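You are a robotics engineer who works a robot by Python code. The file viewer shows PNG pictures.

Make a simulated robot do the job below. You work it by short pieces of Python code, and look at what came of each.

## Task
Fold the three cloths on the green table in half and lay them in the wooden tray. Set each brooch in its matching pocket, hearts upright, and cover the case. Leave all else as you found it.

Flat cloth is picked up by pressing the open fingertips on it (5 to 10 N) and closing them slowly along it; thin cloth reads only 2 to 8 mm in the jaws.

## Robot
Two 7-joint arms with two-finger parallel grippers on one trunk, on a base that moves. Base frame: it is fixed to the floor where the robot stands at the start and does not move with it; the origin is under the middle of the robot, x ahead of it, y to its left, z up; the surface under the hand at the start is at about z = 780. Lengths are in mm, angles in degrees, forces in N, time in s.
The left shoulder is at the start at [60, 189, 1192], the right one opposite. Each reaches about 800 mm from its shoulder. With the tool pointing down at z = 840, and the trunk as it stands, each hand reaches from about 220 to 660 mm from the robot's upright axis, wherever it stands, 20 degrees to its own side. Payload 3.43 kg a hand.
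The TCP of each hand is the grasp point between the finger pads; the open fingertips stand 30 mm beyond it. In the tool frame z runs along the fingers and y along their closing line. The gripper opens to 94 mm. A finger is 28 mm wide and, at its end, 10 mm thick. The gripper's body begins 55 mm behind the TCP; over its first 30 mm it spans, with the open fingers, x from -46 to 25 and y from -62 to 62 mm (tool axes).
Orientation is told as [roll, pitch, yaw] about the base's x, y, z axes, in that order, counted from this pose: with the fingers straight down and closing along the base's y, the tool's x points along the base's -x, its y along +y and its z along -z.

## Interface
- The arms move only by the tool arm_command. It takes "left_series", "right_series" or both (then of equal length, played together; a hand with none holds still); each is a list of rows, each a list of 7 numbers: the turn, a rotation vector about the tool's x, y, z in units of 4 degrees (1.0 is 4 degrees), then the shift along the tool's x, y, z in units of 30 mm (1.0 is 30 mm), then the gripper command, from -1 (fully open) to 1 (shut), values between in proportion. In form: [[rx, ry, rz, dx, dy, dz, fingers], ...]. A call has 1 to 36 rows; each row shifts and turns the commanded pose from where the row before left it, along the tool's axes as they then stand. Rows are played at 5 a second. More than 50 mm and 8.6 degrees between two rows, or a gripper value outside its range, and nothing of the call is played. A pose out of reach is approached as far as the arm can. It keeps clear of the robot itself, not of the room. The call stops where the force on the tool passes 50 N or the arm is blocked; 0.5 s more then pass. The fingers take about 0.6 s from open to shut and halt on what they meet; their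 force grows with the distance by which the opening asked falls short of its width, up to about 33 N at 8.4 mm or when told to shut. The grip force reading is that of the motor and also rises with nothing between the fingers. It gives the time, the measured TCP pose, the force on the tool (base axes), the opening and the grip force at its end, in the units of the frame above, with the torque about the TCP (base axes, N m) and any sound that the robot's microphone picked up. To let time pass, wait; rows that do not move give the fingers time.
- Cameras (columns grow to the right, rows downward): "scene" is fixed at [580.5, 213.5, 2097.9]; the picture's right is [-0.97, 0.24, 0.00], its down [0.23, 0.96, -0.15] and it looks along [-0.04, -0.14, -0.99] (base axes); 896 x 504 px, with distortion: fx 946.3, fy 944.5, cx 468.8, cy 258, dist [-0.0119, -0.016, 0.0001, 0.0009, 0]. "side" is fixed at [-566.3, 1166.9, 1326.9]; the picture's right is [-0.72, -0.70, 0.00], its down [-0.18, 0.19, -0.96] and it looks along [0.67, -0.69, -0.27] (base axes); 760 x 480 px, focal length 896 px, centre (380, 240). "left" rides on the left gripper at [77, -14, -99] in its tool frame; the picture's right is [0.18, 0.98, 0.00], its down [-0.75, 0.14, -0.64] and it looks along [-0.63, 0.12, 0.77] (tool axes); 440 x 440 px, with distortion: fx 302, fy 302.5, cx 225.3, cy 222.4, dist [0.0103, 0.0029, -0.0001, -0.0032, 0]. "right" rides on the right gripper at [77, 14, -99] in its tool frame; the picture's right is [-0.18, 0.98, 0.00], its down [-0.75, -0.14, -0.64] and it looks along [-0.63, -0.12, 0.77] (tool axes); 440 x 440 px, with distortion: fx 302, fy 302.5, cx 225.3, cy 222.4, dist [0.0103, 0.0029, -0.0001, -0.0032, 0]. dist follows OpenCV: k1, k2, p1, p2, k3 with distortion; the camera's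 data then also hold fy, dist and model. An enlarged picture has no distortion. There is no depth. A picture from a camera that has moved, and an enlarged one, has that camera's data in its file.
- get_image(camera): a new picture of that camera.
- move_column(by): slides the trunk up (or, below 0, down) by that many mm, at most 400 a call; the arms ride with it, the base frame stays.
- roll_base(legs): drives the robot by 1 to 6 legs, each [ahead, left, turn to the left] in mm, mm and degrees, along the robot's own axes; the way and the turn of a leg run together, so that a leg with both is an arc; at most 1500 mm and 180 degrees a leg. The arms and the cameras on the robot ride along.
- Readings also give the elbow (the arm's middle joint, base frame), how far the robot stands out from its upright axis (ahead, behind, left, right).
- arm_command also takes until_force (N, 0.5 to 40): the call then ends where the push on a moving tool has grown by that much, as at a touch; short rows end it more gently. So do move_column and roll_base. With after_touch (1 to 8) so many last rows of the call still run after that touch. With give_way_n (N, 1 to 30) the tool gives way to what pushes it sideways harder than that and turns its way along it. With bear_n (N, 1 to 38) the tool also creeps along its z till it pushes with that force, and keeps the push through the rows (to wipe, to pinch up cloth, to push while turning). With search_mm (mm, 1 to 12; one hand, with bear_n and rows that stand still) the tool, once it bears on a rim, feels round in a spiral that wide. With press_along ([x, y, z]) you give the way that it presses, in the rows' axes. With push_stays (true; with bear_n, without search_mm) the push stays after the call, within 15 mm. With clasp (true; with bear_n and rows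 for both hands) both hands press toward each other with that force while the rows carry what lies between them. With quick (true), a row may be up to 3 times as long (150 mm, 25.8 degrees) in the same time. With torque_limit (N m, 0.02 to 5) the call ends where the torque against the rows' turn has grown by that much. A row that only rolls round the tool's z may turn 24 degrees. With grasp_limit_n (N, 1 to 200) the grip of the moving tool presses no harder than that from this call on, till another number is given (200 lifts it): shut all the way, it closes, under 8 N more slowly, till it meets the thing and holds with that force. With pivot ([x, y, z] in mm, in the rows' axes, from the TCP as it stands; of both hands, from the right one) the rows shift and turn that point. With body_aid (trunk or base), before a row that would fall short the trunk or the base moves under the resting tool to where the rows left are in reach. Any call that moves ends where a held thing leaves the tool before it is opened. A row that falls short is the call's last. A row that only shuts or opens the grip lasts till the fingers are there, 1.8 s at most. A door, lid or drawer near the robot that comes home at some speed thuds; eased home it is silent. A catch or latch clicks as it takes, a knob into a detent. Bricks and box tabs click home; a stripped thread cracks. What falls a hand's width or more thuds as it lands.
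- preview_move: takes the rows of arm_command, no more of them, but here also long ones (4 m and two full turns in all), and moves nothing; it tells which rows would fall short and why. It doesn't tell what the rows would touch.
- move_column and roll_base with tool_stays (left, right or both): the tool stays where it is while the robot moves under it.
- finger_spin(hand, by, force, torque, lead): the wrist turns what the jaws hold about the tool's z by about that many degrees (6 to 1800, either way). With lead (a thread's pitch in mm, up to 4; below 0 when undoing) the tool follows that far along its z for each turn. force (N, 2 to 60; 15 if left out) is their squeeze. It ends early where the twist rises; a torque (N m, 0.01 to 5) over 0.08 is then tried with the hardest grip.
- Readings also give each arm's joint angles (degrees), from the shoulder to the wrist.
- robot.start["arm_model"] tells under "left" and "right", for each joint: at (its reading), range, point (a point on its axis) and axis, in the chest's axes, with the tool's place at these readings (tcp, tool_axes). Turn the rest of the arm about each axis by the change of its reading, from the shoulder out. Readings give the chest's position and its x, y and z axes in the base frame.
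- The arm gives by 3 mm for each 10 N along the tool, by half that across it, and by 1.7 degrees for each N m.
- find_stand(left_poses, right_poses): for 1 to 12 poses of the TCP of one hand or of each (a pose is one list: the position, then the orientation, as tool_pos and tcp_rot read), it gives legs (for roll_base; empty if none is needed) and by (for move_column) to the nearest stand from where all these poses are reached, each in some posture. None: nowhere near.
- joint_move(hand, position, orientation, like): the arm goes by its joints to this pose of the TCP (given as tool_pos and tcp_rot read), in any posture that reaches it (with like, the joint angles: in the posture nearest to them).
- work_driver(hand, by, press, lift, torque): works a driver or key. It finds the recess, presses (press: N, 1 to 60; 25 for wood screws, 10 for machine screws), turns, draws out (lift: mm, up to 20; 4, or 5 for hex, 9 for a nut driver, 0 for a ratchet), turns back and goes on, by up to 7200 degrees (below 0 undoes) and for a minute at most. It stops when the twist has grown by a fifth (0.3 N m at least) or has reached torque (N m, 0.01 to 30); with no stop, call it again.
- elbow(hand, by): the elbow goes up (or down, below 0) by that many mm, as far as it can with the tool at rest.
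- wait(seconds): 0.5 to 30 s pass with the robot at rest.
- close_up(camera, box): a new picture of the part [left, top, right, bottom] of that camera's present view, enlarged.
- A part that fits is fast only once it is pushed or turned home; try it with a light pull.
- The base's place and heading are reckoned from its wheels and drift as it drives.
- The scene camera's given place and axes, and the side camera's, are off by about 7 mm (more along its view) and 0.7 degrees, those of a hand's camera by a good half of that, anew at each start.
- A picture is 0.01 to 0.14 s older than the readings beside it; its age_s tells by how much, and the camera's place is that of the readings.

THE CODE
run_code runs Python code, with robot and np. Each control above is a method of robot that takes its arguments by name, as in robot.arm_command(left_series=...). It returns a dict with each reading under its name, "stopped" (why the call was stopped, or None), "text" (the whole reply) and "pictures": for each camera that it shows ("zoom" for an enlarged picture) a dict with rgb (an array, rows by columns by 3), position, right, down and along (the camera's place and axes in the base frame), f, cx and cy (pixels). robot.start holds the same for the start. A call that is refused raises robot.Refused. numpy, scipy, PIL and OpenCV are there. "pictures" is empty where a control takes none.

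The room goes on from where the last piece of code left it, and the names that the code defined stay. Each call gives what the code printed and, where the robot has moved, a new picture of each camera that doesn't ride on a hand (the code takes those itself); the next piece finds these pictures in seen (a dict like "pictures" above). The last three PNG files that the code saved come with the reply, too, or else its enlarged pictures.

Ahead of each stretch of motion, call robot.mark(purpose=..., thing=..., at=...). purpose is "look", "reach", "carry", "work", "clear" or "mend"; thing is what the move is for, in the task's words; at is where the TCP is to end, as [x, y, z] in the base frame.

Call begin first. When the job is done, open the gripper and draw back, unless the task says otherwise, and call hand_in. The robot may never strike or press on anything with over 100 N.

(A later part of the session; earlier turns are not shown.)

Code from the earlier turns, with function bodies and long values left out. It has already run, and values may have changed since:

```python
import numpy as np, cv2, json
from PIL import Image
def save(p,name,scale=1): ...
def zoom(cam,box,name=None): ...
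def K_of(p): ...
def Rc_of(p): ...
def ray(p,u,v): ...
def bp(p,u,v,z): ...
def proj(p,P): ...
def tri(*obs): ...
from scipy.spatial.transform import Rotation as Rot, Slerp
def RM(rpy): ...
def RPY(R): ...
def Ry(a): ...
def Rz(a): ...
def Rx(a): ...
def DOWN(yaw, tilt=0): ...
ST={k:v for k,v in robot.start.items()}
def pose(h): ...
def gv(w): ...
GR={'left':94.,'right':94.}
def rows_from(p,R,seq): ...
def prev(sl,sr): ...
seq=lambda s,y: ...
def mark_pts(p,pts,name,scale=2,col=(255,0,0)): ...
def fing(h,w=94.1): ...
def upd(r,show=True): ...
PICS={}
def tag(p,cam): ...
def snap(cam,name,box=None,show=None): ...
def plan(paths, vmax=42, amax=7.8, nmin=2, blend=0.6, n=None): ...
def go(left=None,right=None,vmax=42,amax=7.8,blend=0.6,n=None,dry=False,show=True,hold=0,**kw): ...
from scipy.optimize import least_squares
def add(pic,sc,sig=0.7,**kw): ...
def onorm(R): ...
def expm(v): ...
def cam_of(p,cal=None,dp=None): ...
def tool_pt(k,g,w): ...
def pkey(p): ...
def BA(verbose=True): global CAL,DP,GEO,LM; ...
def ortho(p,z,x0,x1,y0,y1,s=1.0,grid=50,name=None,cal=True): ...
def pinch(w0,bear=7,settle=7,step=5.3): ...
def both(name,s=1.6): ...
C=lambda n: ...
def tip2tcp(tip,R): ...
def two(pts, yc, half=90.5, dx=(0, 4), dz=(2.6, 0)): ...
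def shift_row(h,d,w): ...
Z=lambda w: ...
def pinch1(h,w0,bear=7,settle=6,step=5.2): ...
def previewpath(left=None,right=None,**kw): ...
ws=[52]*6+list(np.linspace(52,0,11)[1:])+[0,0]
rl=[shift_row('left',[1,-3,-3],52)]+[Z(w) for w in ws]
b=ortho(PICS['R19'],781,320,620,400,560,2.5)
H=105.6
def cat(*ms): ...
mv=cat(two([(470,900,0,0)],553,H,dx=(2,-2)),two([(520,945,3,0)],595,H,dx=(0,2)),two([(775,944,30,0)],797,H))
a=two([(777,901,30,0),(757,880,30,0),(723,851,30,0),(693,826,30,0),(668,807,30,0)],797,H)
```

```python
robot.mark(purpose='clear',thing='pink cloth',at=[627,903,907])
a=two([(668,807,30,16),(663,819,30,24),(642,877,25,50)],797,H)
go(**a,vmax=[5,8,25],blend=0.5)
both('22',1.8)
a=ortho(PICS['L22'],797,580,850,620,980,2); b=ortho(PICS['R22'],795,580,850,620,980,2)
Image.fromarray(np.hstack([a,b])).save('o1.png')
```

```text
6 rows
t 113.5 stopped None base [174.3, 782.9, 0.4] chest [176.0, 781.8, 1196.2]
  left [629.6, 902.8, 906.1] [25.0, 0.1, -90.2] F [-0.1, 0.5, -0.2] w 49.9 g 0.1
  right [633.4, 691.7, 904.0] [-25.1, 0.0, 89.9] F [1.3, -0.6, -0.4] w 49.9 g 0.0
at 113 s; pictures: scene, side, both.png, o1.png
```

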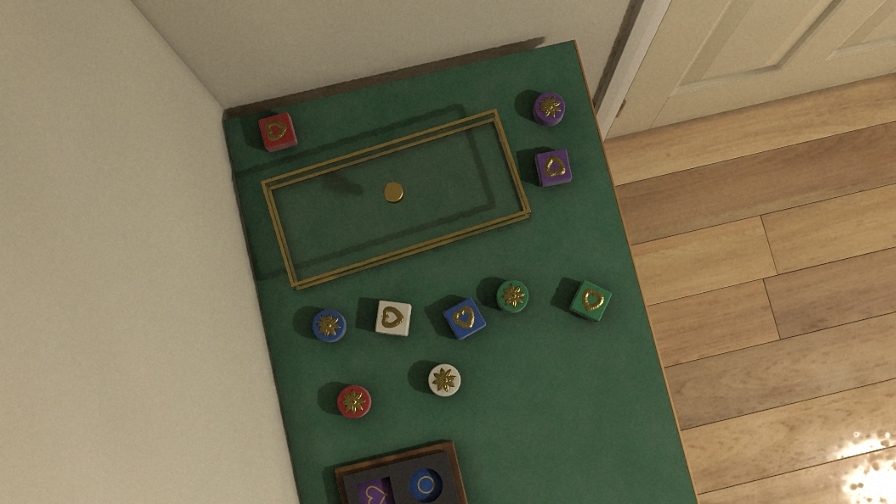

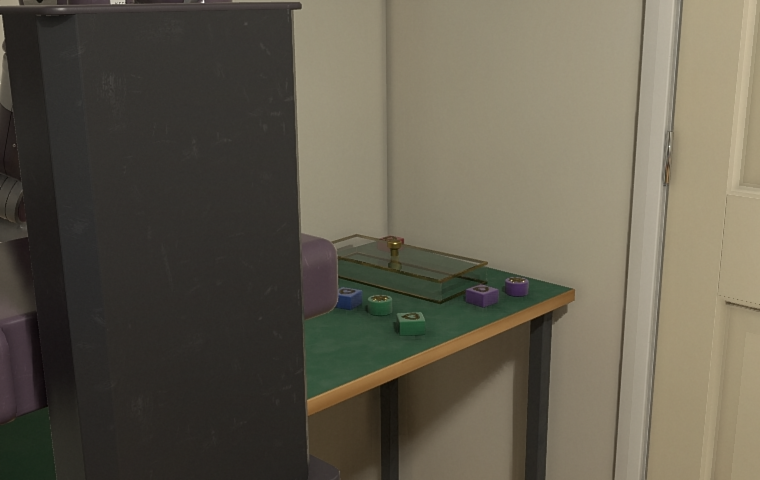

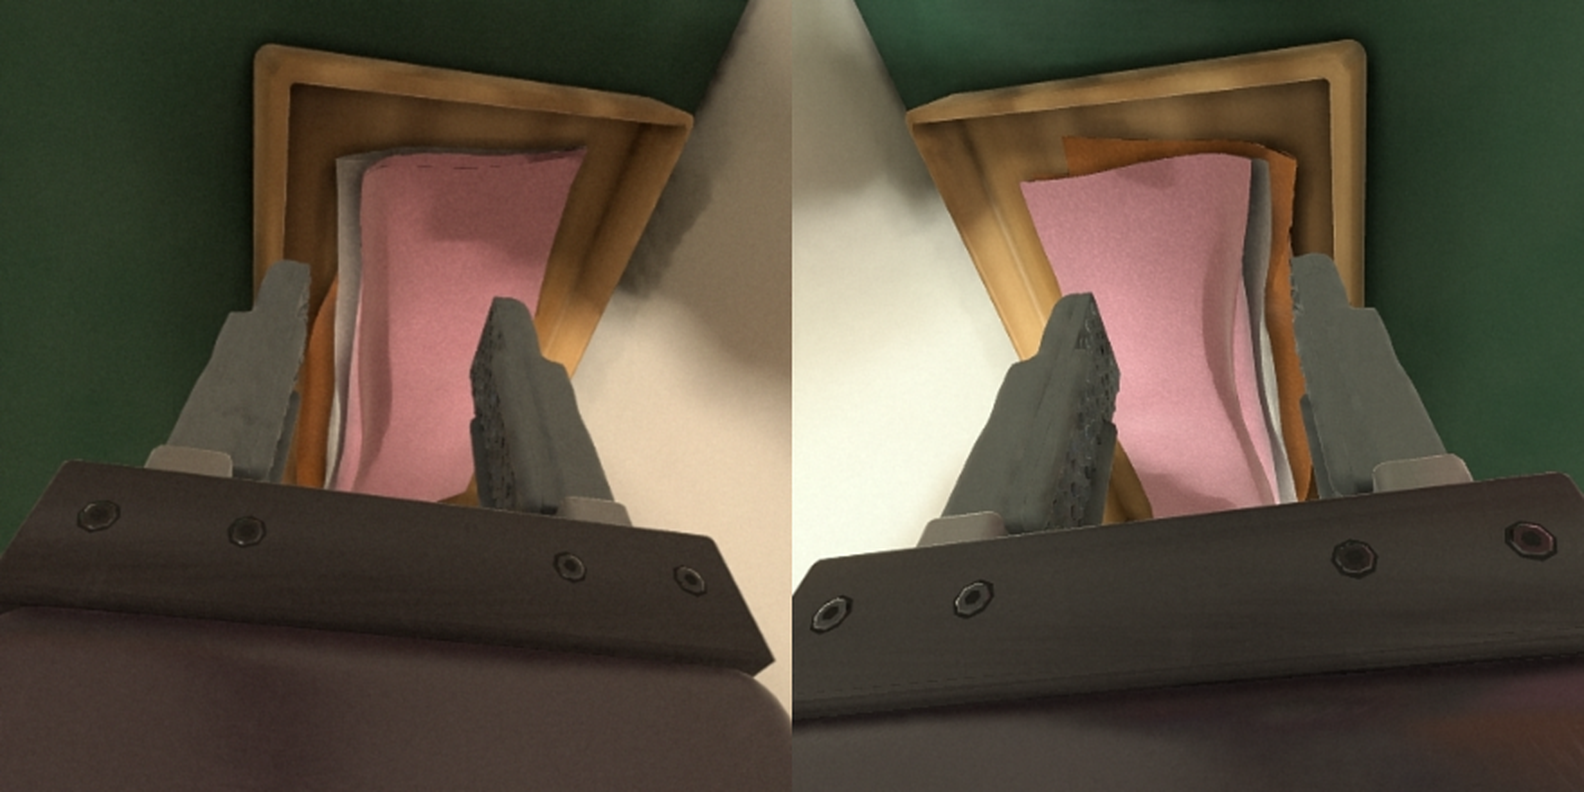

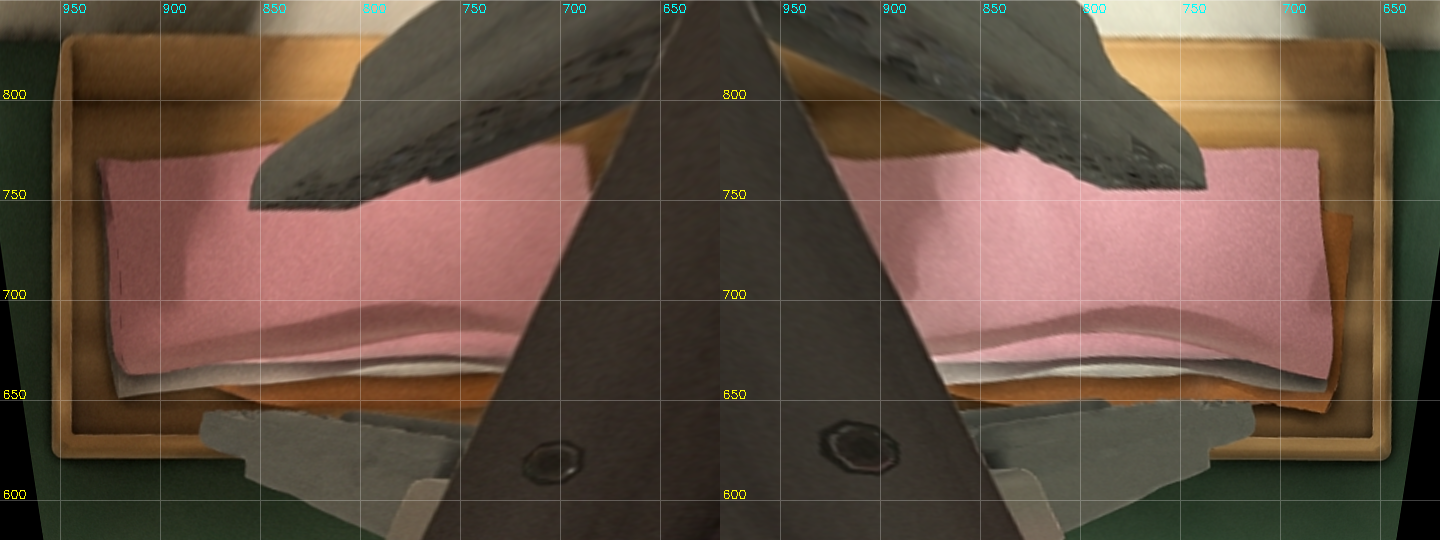

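```python
a=snap('left','L22z',[140,60,350,270]); b=snap('right','R22z',[110,60,320,270])
save(np.hstack([a['rgb'],b['rgb']]),'both.png',1.8)
ims=[]
for n,cx,cy in [('u_red',765,-220),('u_pur',397,-80),('u_pur',383,-170),('u_a',754,62),('u_a',667,73),('u_b',571,98),('u_b',500,81),('u_b',393,114),('u_c',745,172),('u_c',617,172)]:
    ims.append(ortho(PICS[n],803,cx-40,cx+40,cy-40,cy+40,4,grid=20))
Image.fromarray(np.vstack([np.hstack(ims[:5]),np.hstack(ims[5:])])).save('o1.png')
```

```text
at 113 s; pictures: both.png, o1.png
```

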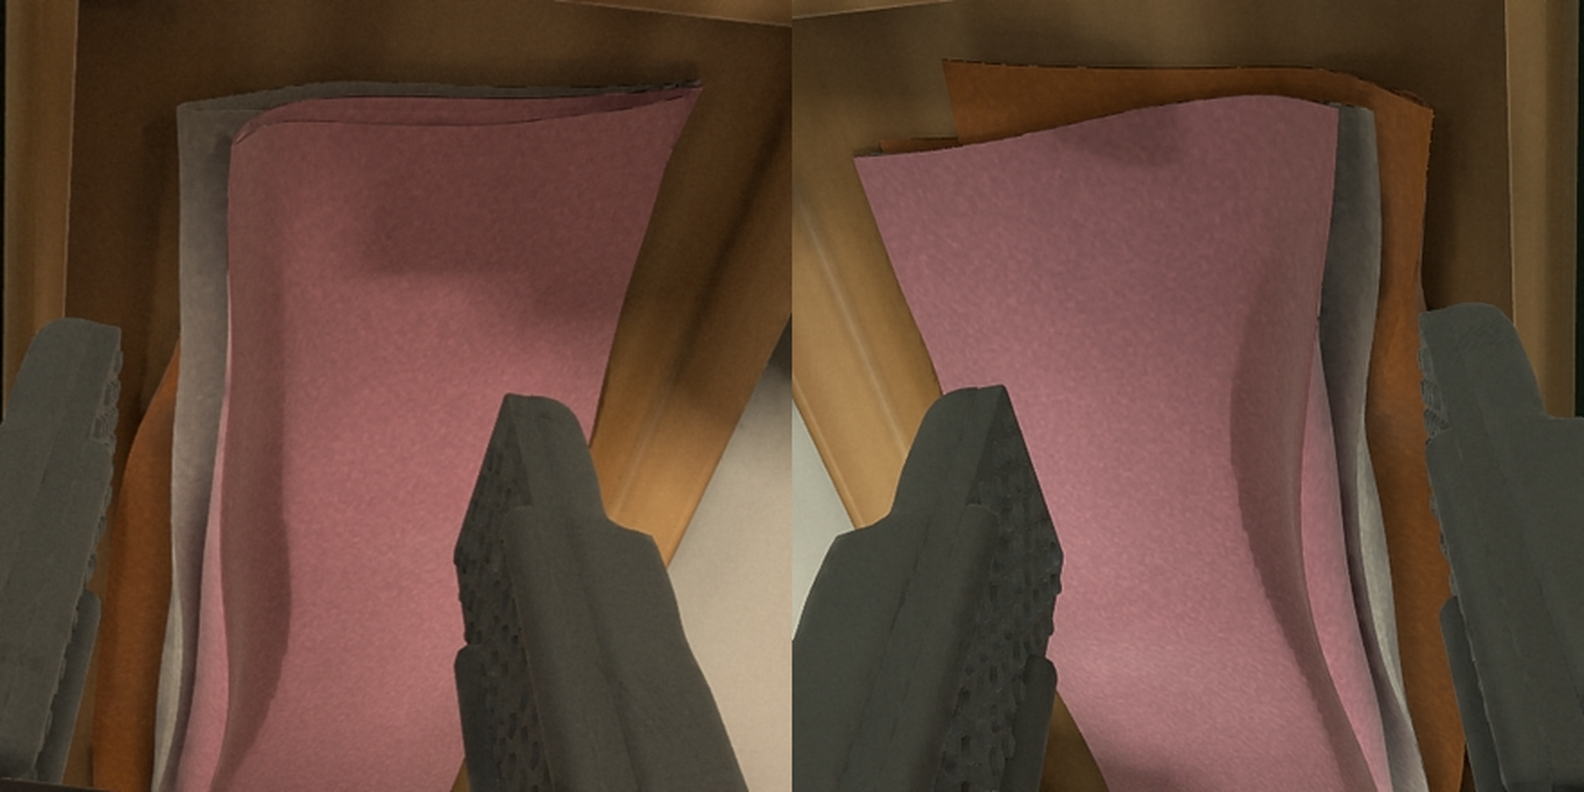

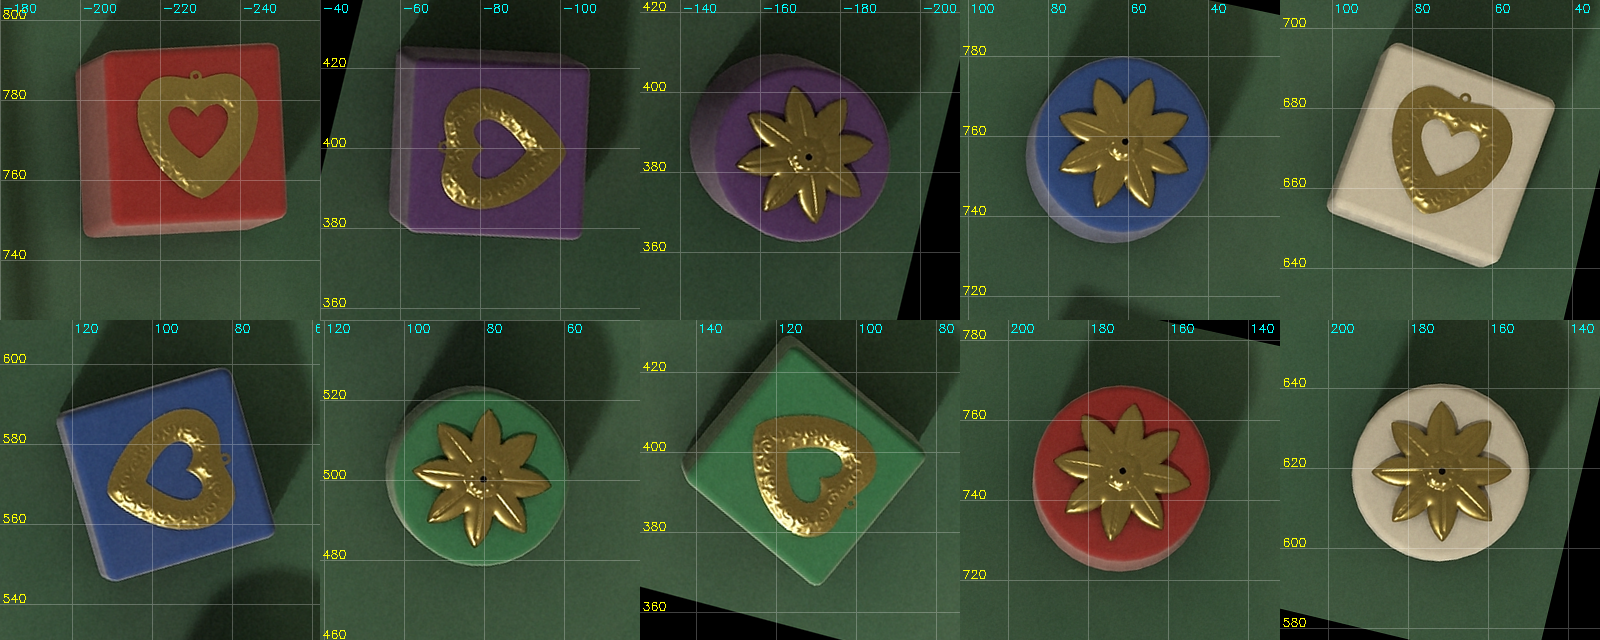

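```python
a=ortho(PICS['L22z'],797,630,720,660,950,5,grid=20); b=ortho(PICS['R22z'],795,630,720,660,950,5,grid=20)
Image.fromarray(np.vstack([a,b])).save('o1.png')
print(C('L22')['position'],C('R22')['position'])
```

```text
[574.41 985.87 996.52] [578.89 616.6  985.71]
at 113 s; pictures: o1.png
```

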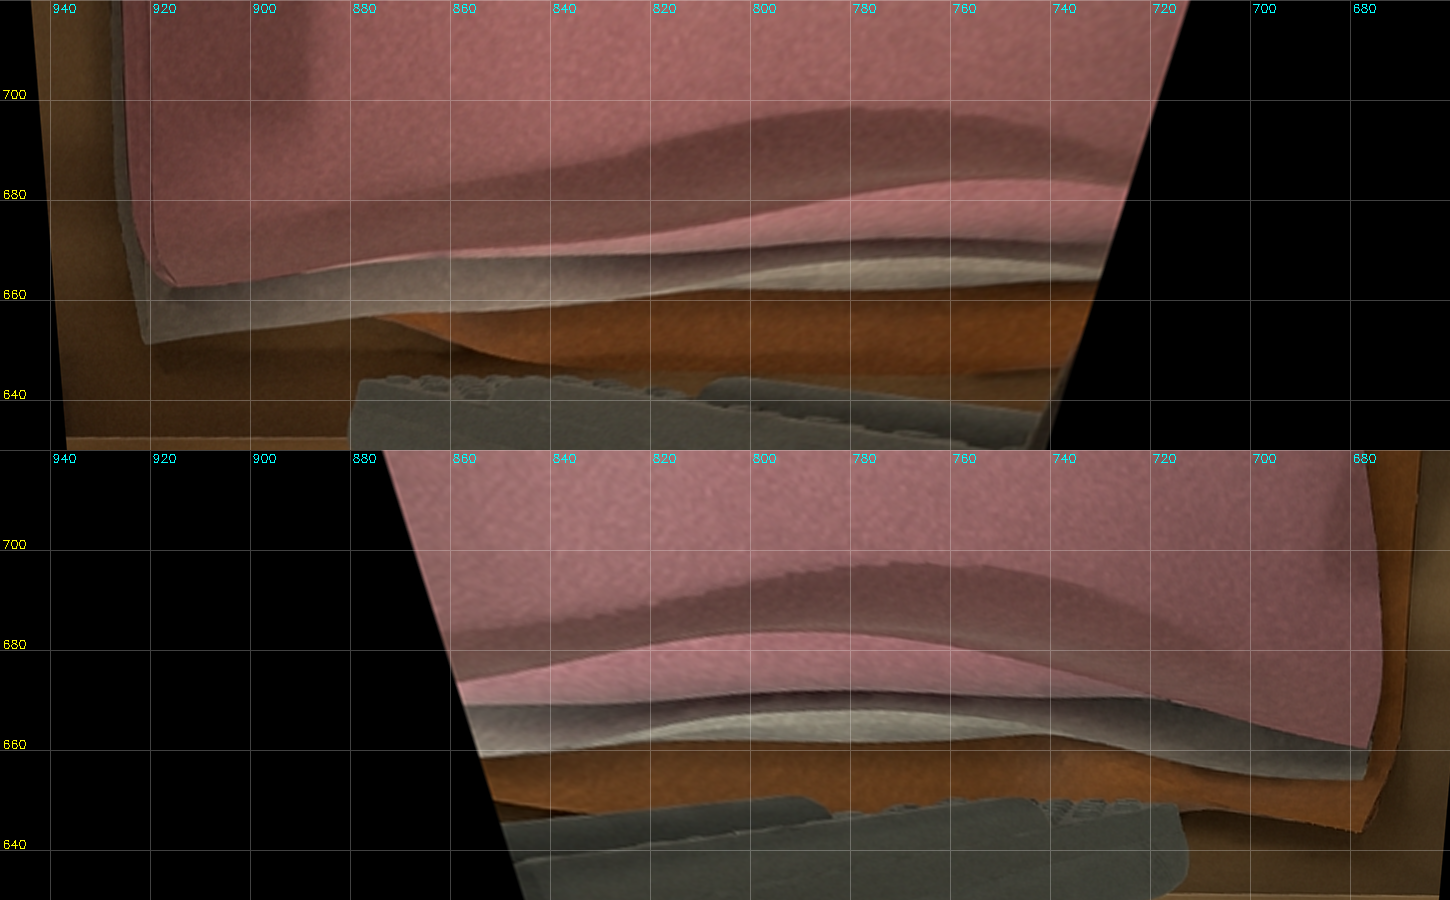

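```python
c1=snap('scene','cor1',[100,0,330,150],show=1.3); c2=snap('side','cor2',[330,60,600,320],show=1.3)
c3=snap('scene','cor3',[520,0,800,200],show=1.3)
for nm,u,v in(('L',82,512),('L',792,596)):
    c=C('L0'); o,d=ray(c,u/2,v/2); ot=c['tR2'].T@(o-c['tp2']); dt=c['tR2'].T@d; print('rail corner',ot+dt*(24-ot[0])/dt[0])
```

```text
rail corner [ 24.   -45.14 -55.56]
rail corner [ 24.    46.72 -54.6 ]
at 113 s; pictures: cor1.png, cor2.png, cor3.png
```

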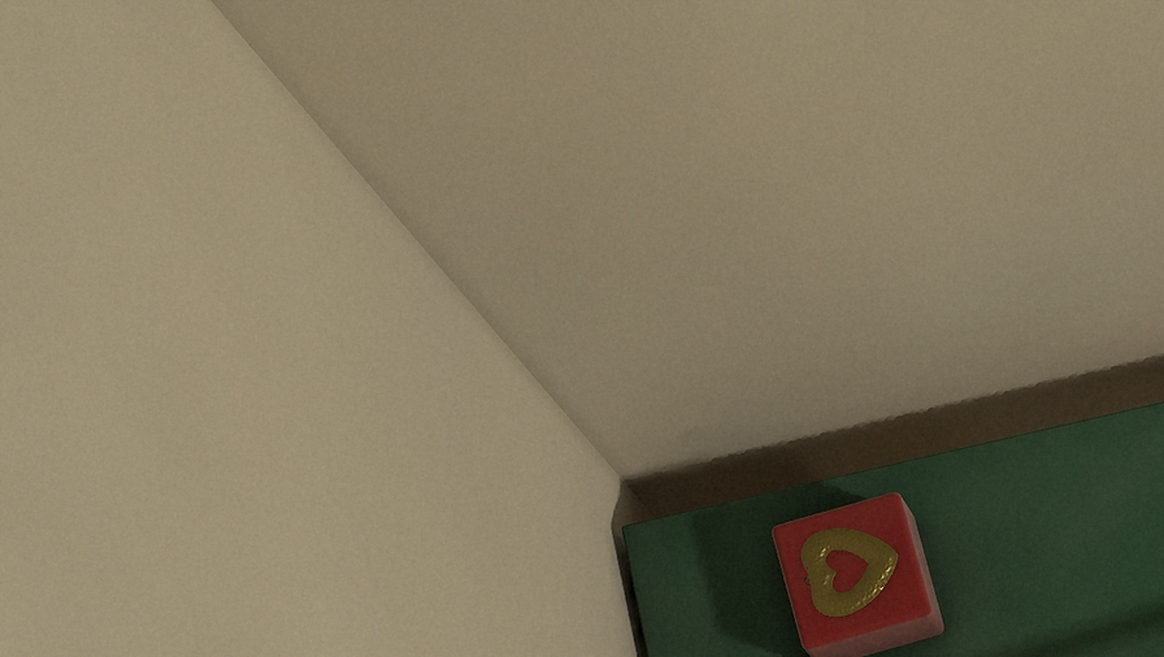

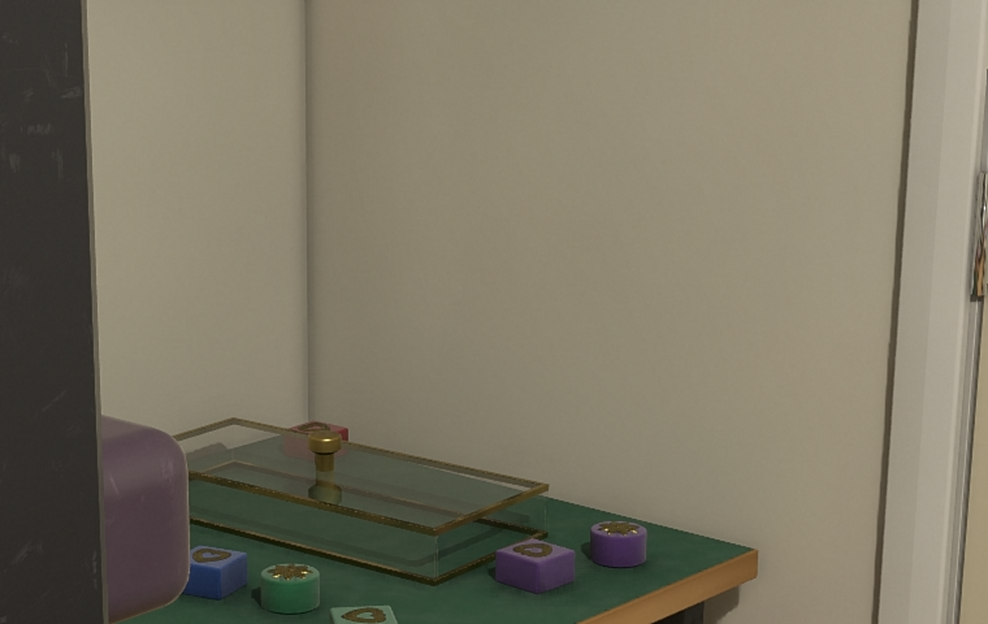

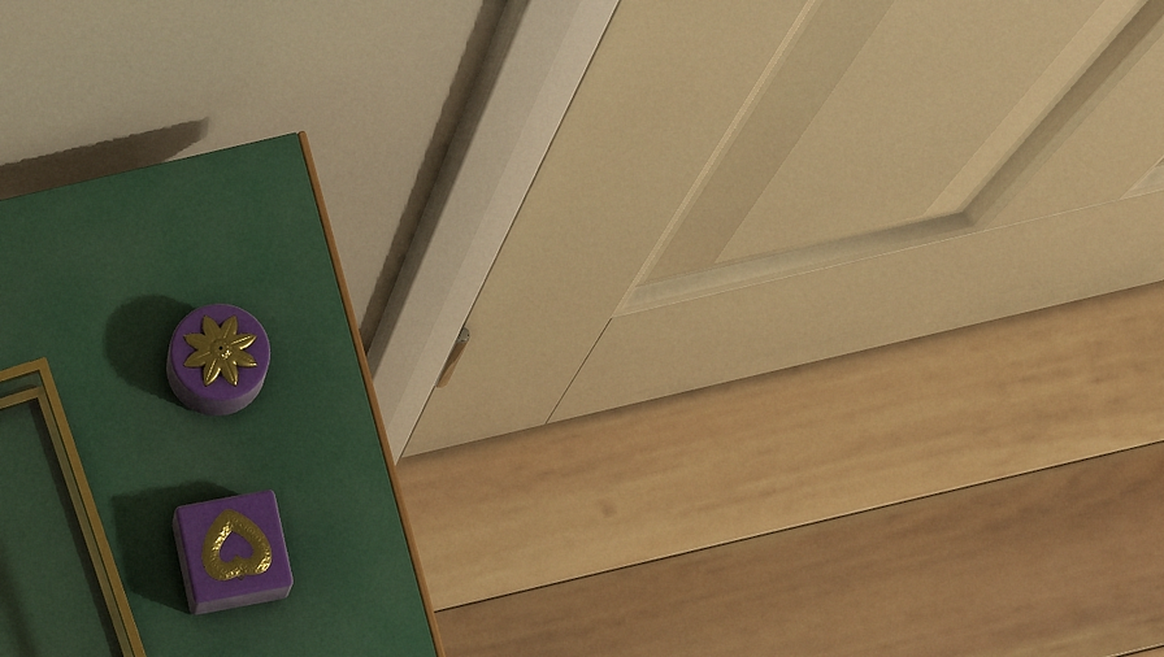

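```python
A=[];b=[]
for n,pts in(('cor1',[(212,0),(620,478)]),('cor2',[(307,10),(308,410)])):
    for u,v in pts:
        o,d=ray(C(n),u/1.3,v/1.3); nn=np.array([-d[1],d[0]]); nn/=np.linalg.norm(nn); A.append(nn); b.append(nn@o[:2])
print('corner',np.linalg.lstsq(np.array(A),np.array(b),rcond=None)[0])
print('table corner',bp(C('cor1'),624/1.3,527/1.3,780),bp(C('cor3'),299/1.3,132/1.3,780))
print('door foot',bp(C('cor3'),400/1.3,459/1.3,0),bp(C('cor3'),1160/1.3,283/1.3,0))
# own arm model for reach estimates
AM=robot.start['arm_model']
def fk(h,q):
    m=AM[h]; T=np.eye(4); pts=[]
    for i in range(7):
        a=np.array(m['axis'][i]); a/=np.linalg.norm(a); p=np.array(m['point'][i]); pts.append((T@np.r_[p,1])[:3])
        Rr=Rot.from_rotvec(np.radians(q[i]-m['at'][i])*a).as_matrix(); M=np.eye(4); M[:3,:3]=Rr; M[:3,3]=p-Rr@p; T=T@M
    return (T@np.r_[m['tcp'],1])[:3], T[:3,:3]@np.array(m['tool_axes']).T, np.array(pts)
def ik(h,p,R,base,cz=1192,q0=None):
    m=AM[h]; lo,hi=np.array(m['range']).T; t=np.array(p)-[base[0],base[1],cz]
    q0=np.array([0,30,40,80,0,25,0.]) if q0 is None else np.array(q0)
    f=lambda q:np.r_[fk(h,q)[0]-t,Rot.from_matrix(fk(h,q)[1].T@R).as_rotvec(degrees=True)*3,(q-q0)*[0,.01,.01,.01,.01,0,0]]
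    s=least_squares(f,q0,bounds=(lo+2,hi-2),max_nfev=60); return s.x.round(0),round(float(np.linalg.norm(s.fun[:6])),1)
print(ik('right',[766,-229,824],Rz(3)@DOWN(0,12),(155,110)))
print(ik('left',[396,112,824],DOWN(-131),(155,110)))
for S2 in((235,370),(255,370),(245,390)):
    print(S2)
    for nm,p,R in[('redP',[736,560,835],DOWN(0,12)),('gRP',[676,560,835],DOWN(0)),('bHP',[741,495,835],DOWN(0)),('pH',[399,-85,824],DOWN(-3)),('pR',[384,-171,824],DOWN(-60)),('gR',[500,80,824],DOWN(0)),('gRup',[500,80,900],DOWN(0)),('bR',[758,61,824],DOWN(0))]:
        print(' ',nm,*ik('right',p,R,S2))
```

```text
corner [ 855.1  -309.19]
table corner [ 845.99 -269.54  780.  ] [ 321.56 -268.44  780.  ]
door foot [ 160.12 -300.79    0.  ] [-392.88 -298.9     0.  ]
(array([ 17.,  77.,  17.,  39.,   7.,  36., -25.]), 0.0)
(array([-46.,  33.,  54.,  98.,  -1.,  -4., -84.]), 0.0)
(235, 370)
  redP [-43.  83.  11.  34. -12.  45.  51.] 0.0
  gRP [-45.  76.  16.  39.   0.  49.  45.] 0.0
  bHP [-35.  80.  13.  36.   0.  52.  35.] 0.0
  pH [ 68.  33.  55.  91.  -4.   1. -61.] 0.0
  pR [ 76.  42.  45.  79.  -0.  14. -15.] 0.0
  gR [ 26.  31.  56. 103.   0. -10. -26.] 0.0
  gRup [ 26.  16.  51. 115.   2.  -2. -28.] 0.0
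  bR [ 14.  61.  29.  55.  -0.  35. -14.] 0.0
(255, 370)
  redP [-45.  76.  16.  39. -13.  41.  54.] 0.0
  gRP [-46.  71.  20.  44.   0.  45.  46.] 0.0
  bHP [-36.  73.  18.  42.   0.  47.  36.] 0.0
  pH [ 72.  30.  58.  91.  -5.   1. -64.] 0.0
  pR [ 79.  41.  46.  80.  -0.  13. -18.] 0.0
  gR [ 28.  31.  58. 105.   0. -13. -29.] 0.0
  gRup [ 28.  15.  52. 118.   1.  -5. -29.] 0.0
  bR [ 15.  57.  33.  59.  -0.  31. -15.] 0.0
(245, 390)
  redP [-43.  74.  18.  41. -13.  39.  52.] 0.0
  gRP [-44.  69.  22.  46.   0.  43.  44.] 0.0
  bHP [-34.  72.  19.  43.   0.  46.  34.] 0.0
  pH [ 72.  35.  51.  91.  -2.   3. -67.] 0.0
  pR [ 78.  44.  44.  76.  -0.  16. -18.] 0.0
  gR [ 32.  31.  56. 102.   0. -10. -32.] 0.0
  gRup [ 32.  12.  56. 111.  -4.   1. -27.] 0.0
  bR [ 17.  60.  30.  56.  -0.  34. -17.] 0.0
at 113 s; pictures: none, as the robot has not moved
```

```python
robot.mark(purpose='work',thing='pink cloth',at=[650,772,829])
Rr=DOWN(90,25)
P=lambda x,z,y=772:(tip2tcp([x,y,z],Rr),Rr,0)
go(right=[P(705,845,765),P(700,815),P(680,807),P(662,802),P(657,822),P(645,875,760)],vmax=[32,18,10,9,14,25],blend=0.5)
both('23',1.8)
a=ortho(PICS['L23'],797,620,800,650,950,4); b=ortho(PICS['R23'],795,620,800,650,950,4)
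Image.fromarray(np.vstack([a,b])).save('o1.png')
o1,d1=ray(C('SD'),693,333); o2,d2=ray(C('SD1'),435,368); o2=o2-[181.7,298.6,0]
t=np.linalg.lstsq(np.c_[d1,-d2],o2-o1,rcond=None)[0]; print('column collar corner',o1+t[0]*d1,o2+t[1]*d2)
```

```text
14 rows
t 116.7 stopped None base [174.3, 782.9, 0.4] chest [175.9, 782.2, 1196.2]
  left [629.6, 903.1, 906.0] [24.9, 0.1, -90.2] F [0.0, 0.5, 0.0] w 49.9 g 0.1
  right [631.4, 760.0, 902.0] [-25.2, 0.2, 89.8] F [0.8, -0.4, 0.0] w 0.0 g 26.1
column collar corner [-92.13 105.68 899.34] [-94.49 106.97 893.48]
at 117 s; pictures: scene, side, both.png, o1.png
```

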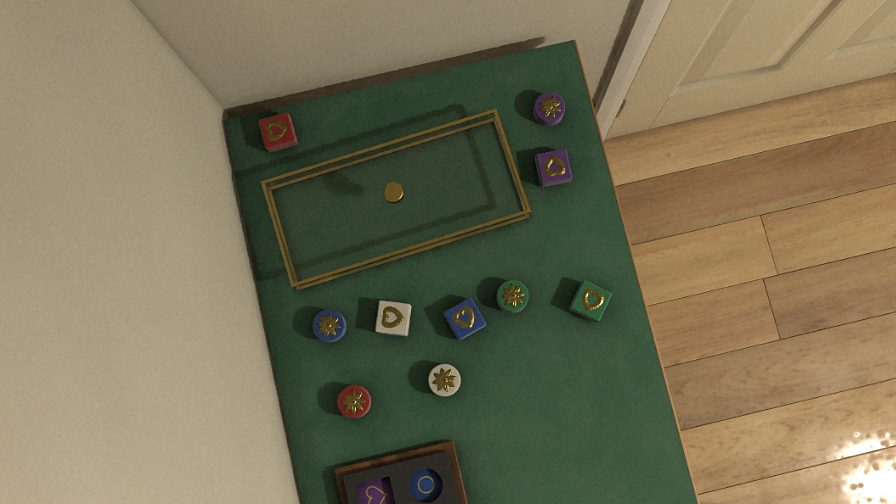

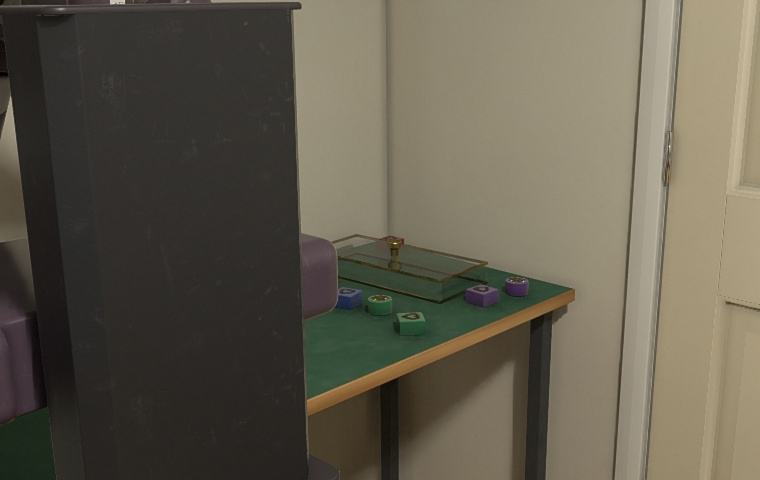

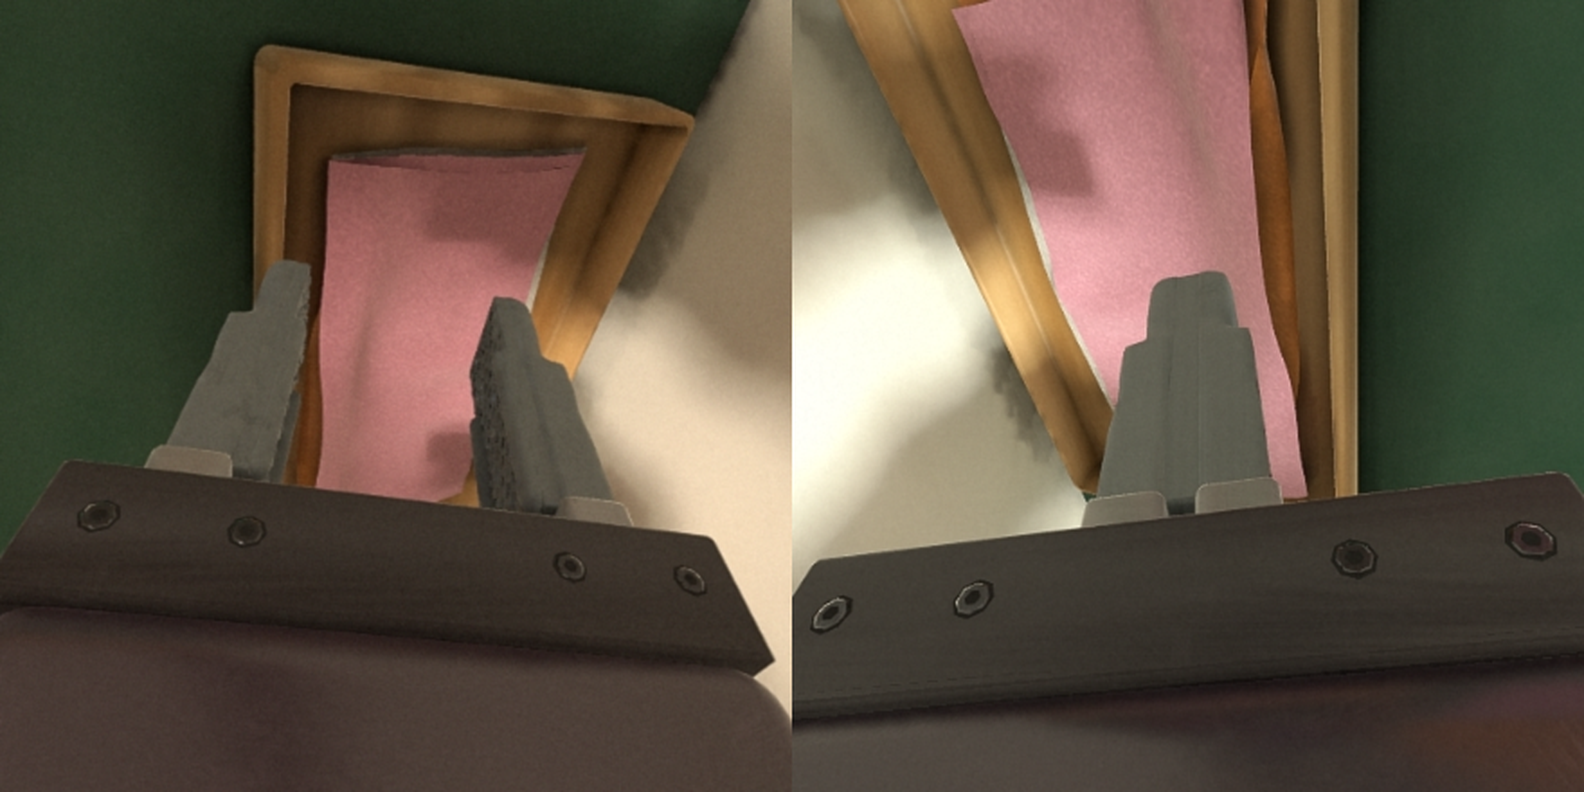

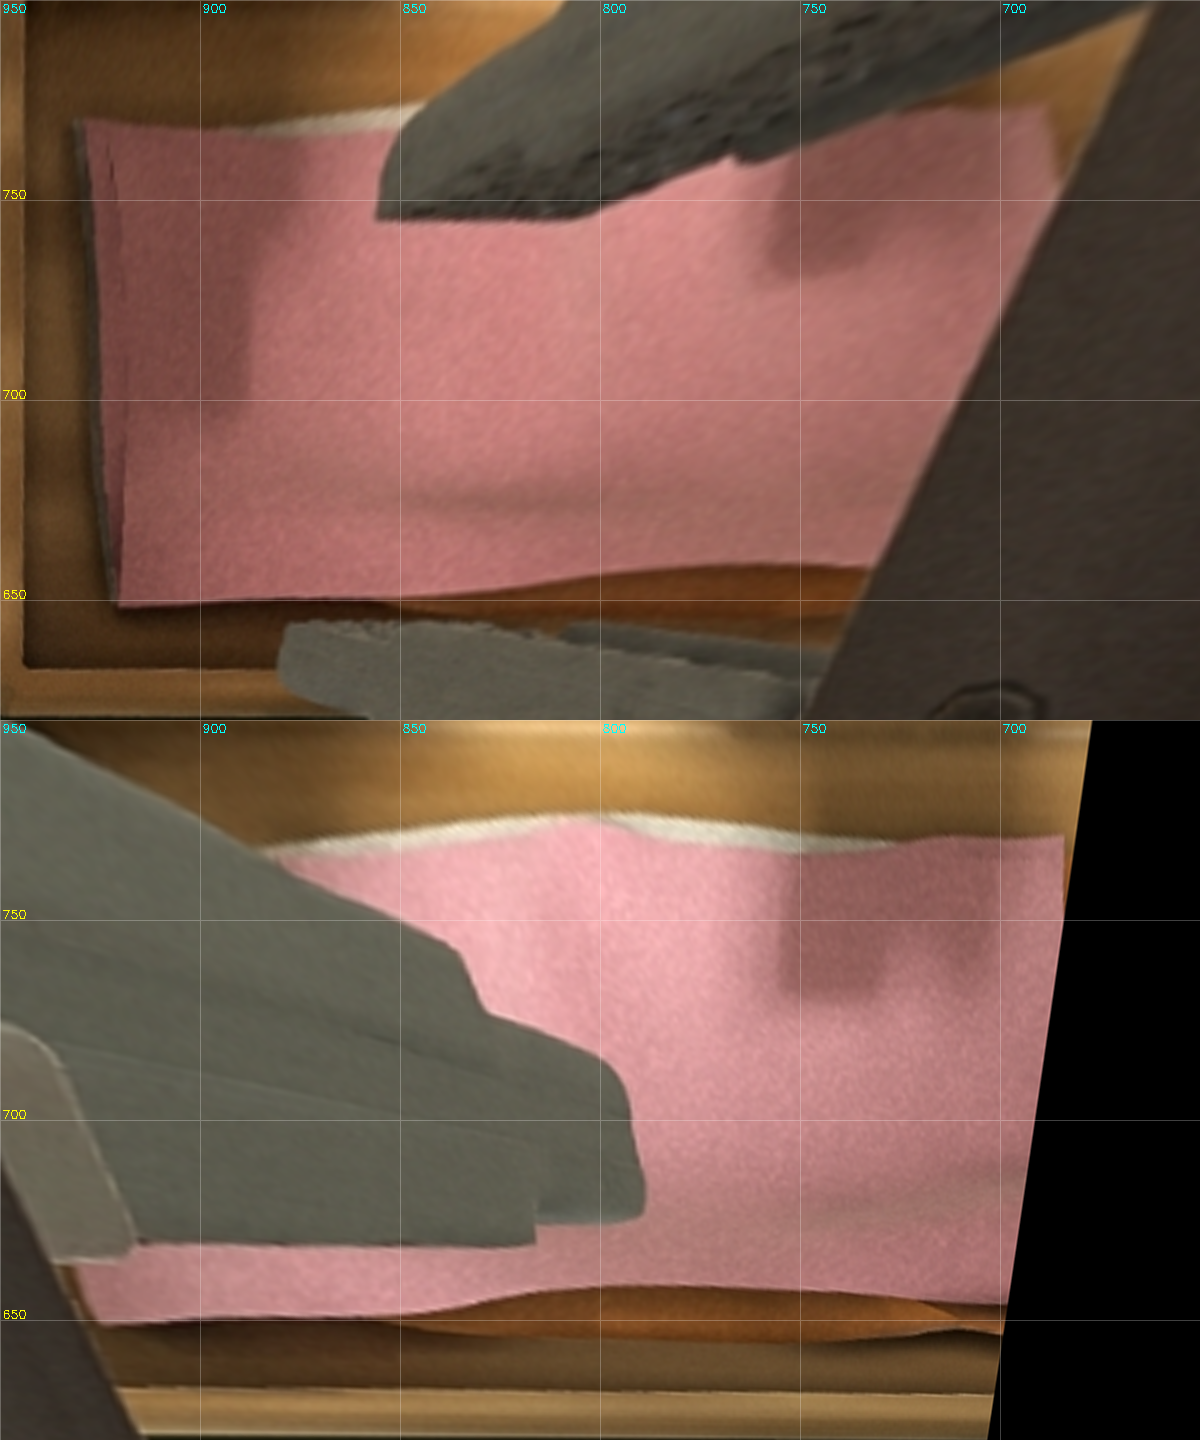

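```python
WB=62
robot.mark(purpose='reach',thing='red heart brooch',at=[768,-229,824])
mv=dict(left=[([590,890,915],DOWN(-100),WB),([450,820,905],DOWN(-131),WB)],right=[([660,680,925],DOWN(60,18),30),([725,535,940],Rz(3)@DOWN(0,12),WB)])
go(**mv,dry=True); go(**mv)
print(ST['left_joint angles'],ST['right_joint angles'])
both('24',1.8)
snap('right','R24a',[20,30,240,250]); snap('right','R24b',[140,30,360,250]);
```

```text
13 rows; every row is in reach
13 rows
t 121.6 stopped None base [174.3, 782.9, 0.4] chest [176.1, 781.0, 1193.0]
  left [449.7, 819.0, 904.6] [0.3, 0.0, -130.8] F [0.1, 0.0, 0.2] w 63.0 g 0.1
  right [726.2, 534.4, 939.4] [0.0, -12.0, 3.3] F [-0.1, -0.1, 0.5] w 61.4 g 0.1
[-35.5, 26.0, 35.7, 118.0, -2.4, -0.2, -93.3] [8.2, 57.8, -7.6, 98.0, 6.7, 20.1, -17.2]
at 122 s; pictures: scene, side, both.png
```

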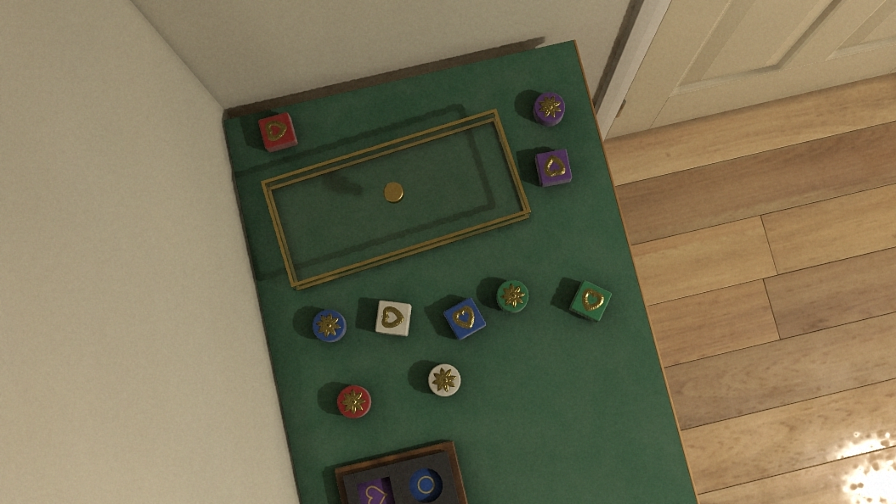

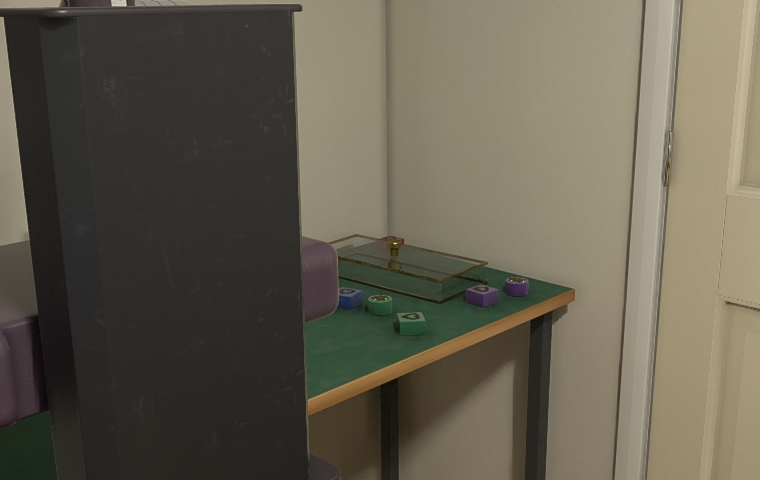

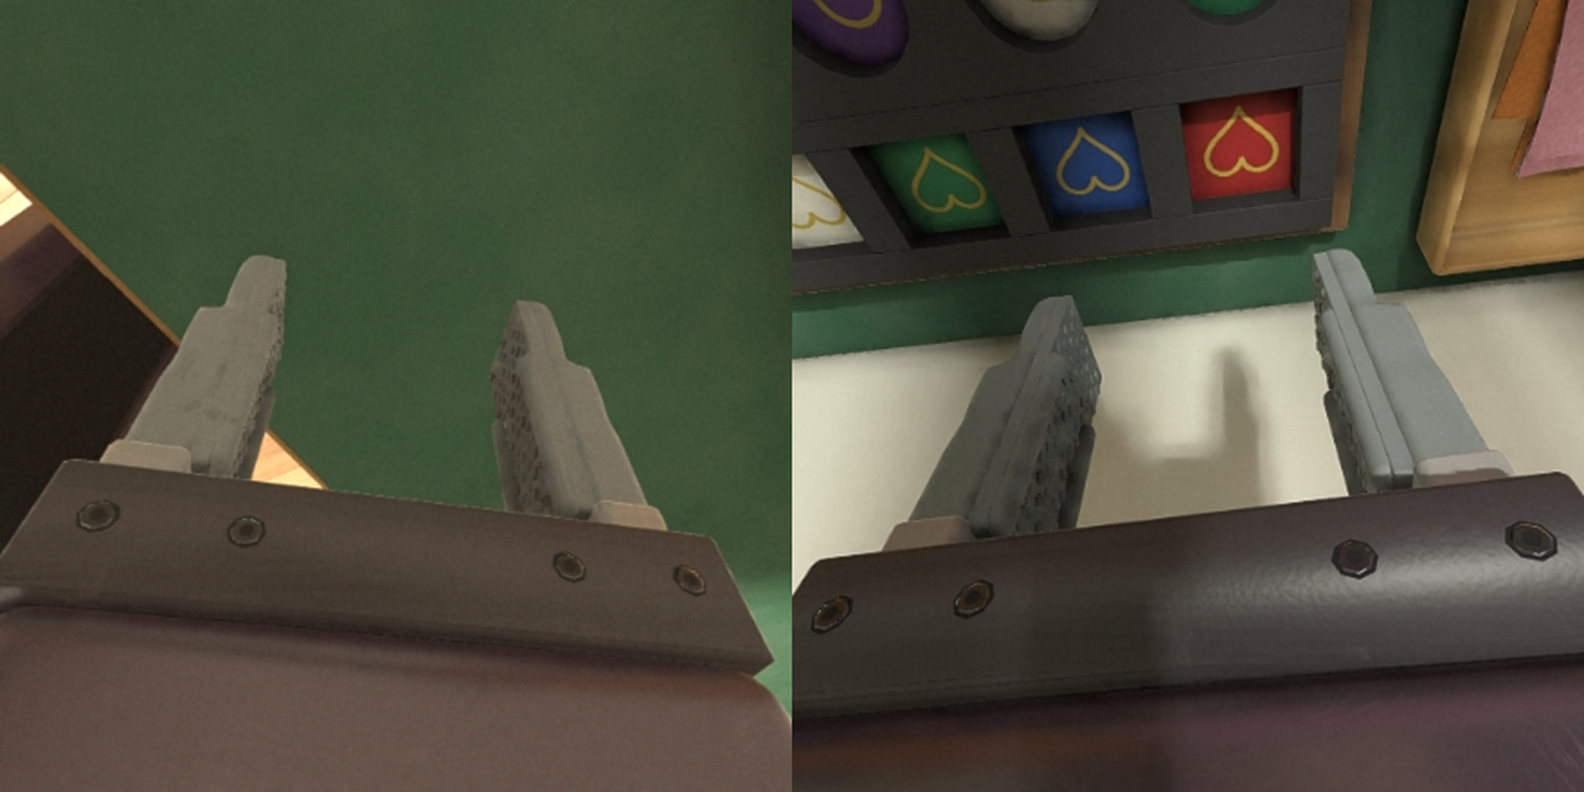

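```python
def drive(x,y,hd=0,**kw):
    bx,by,h=ST['robot x, y, heading']; d=Rz(-(h+hd)/2)@np.array([x-bx,y-by,0])
    return upd(robot.roll_base(legs=[[float(d[0]),float(d[1]),float(hd-h)]],**kw))
r=drive(152,112)
both('25',1.8)
snap('scene','SC25'); snap('side','SD25');
```

```text
t 125.5 stopped None base [158.2, 114.8, 0.4] chest [160.7, 114.9, 1192.7]
  left [434.8, 154.1, 904.4] [0.2, -0.1, -130.6] F [0.0, -0.1, 0.3] w 63.0 g 0.0
  right [711.5, -129.9, 939.3] [0.0, -11.9, 3.5] F [0.3, -0.2, -0.1] w 61.4 g 0.0
at 125 s; pictures: scene, side, both.png
```

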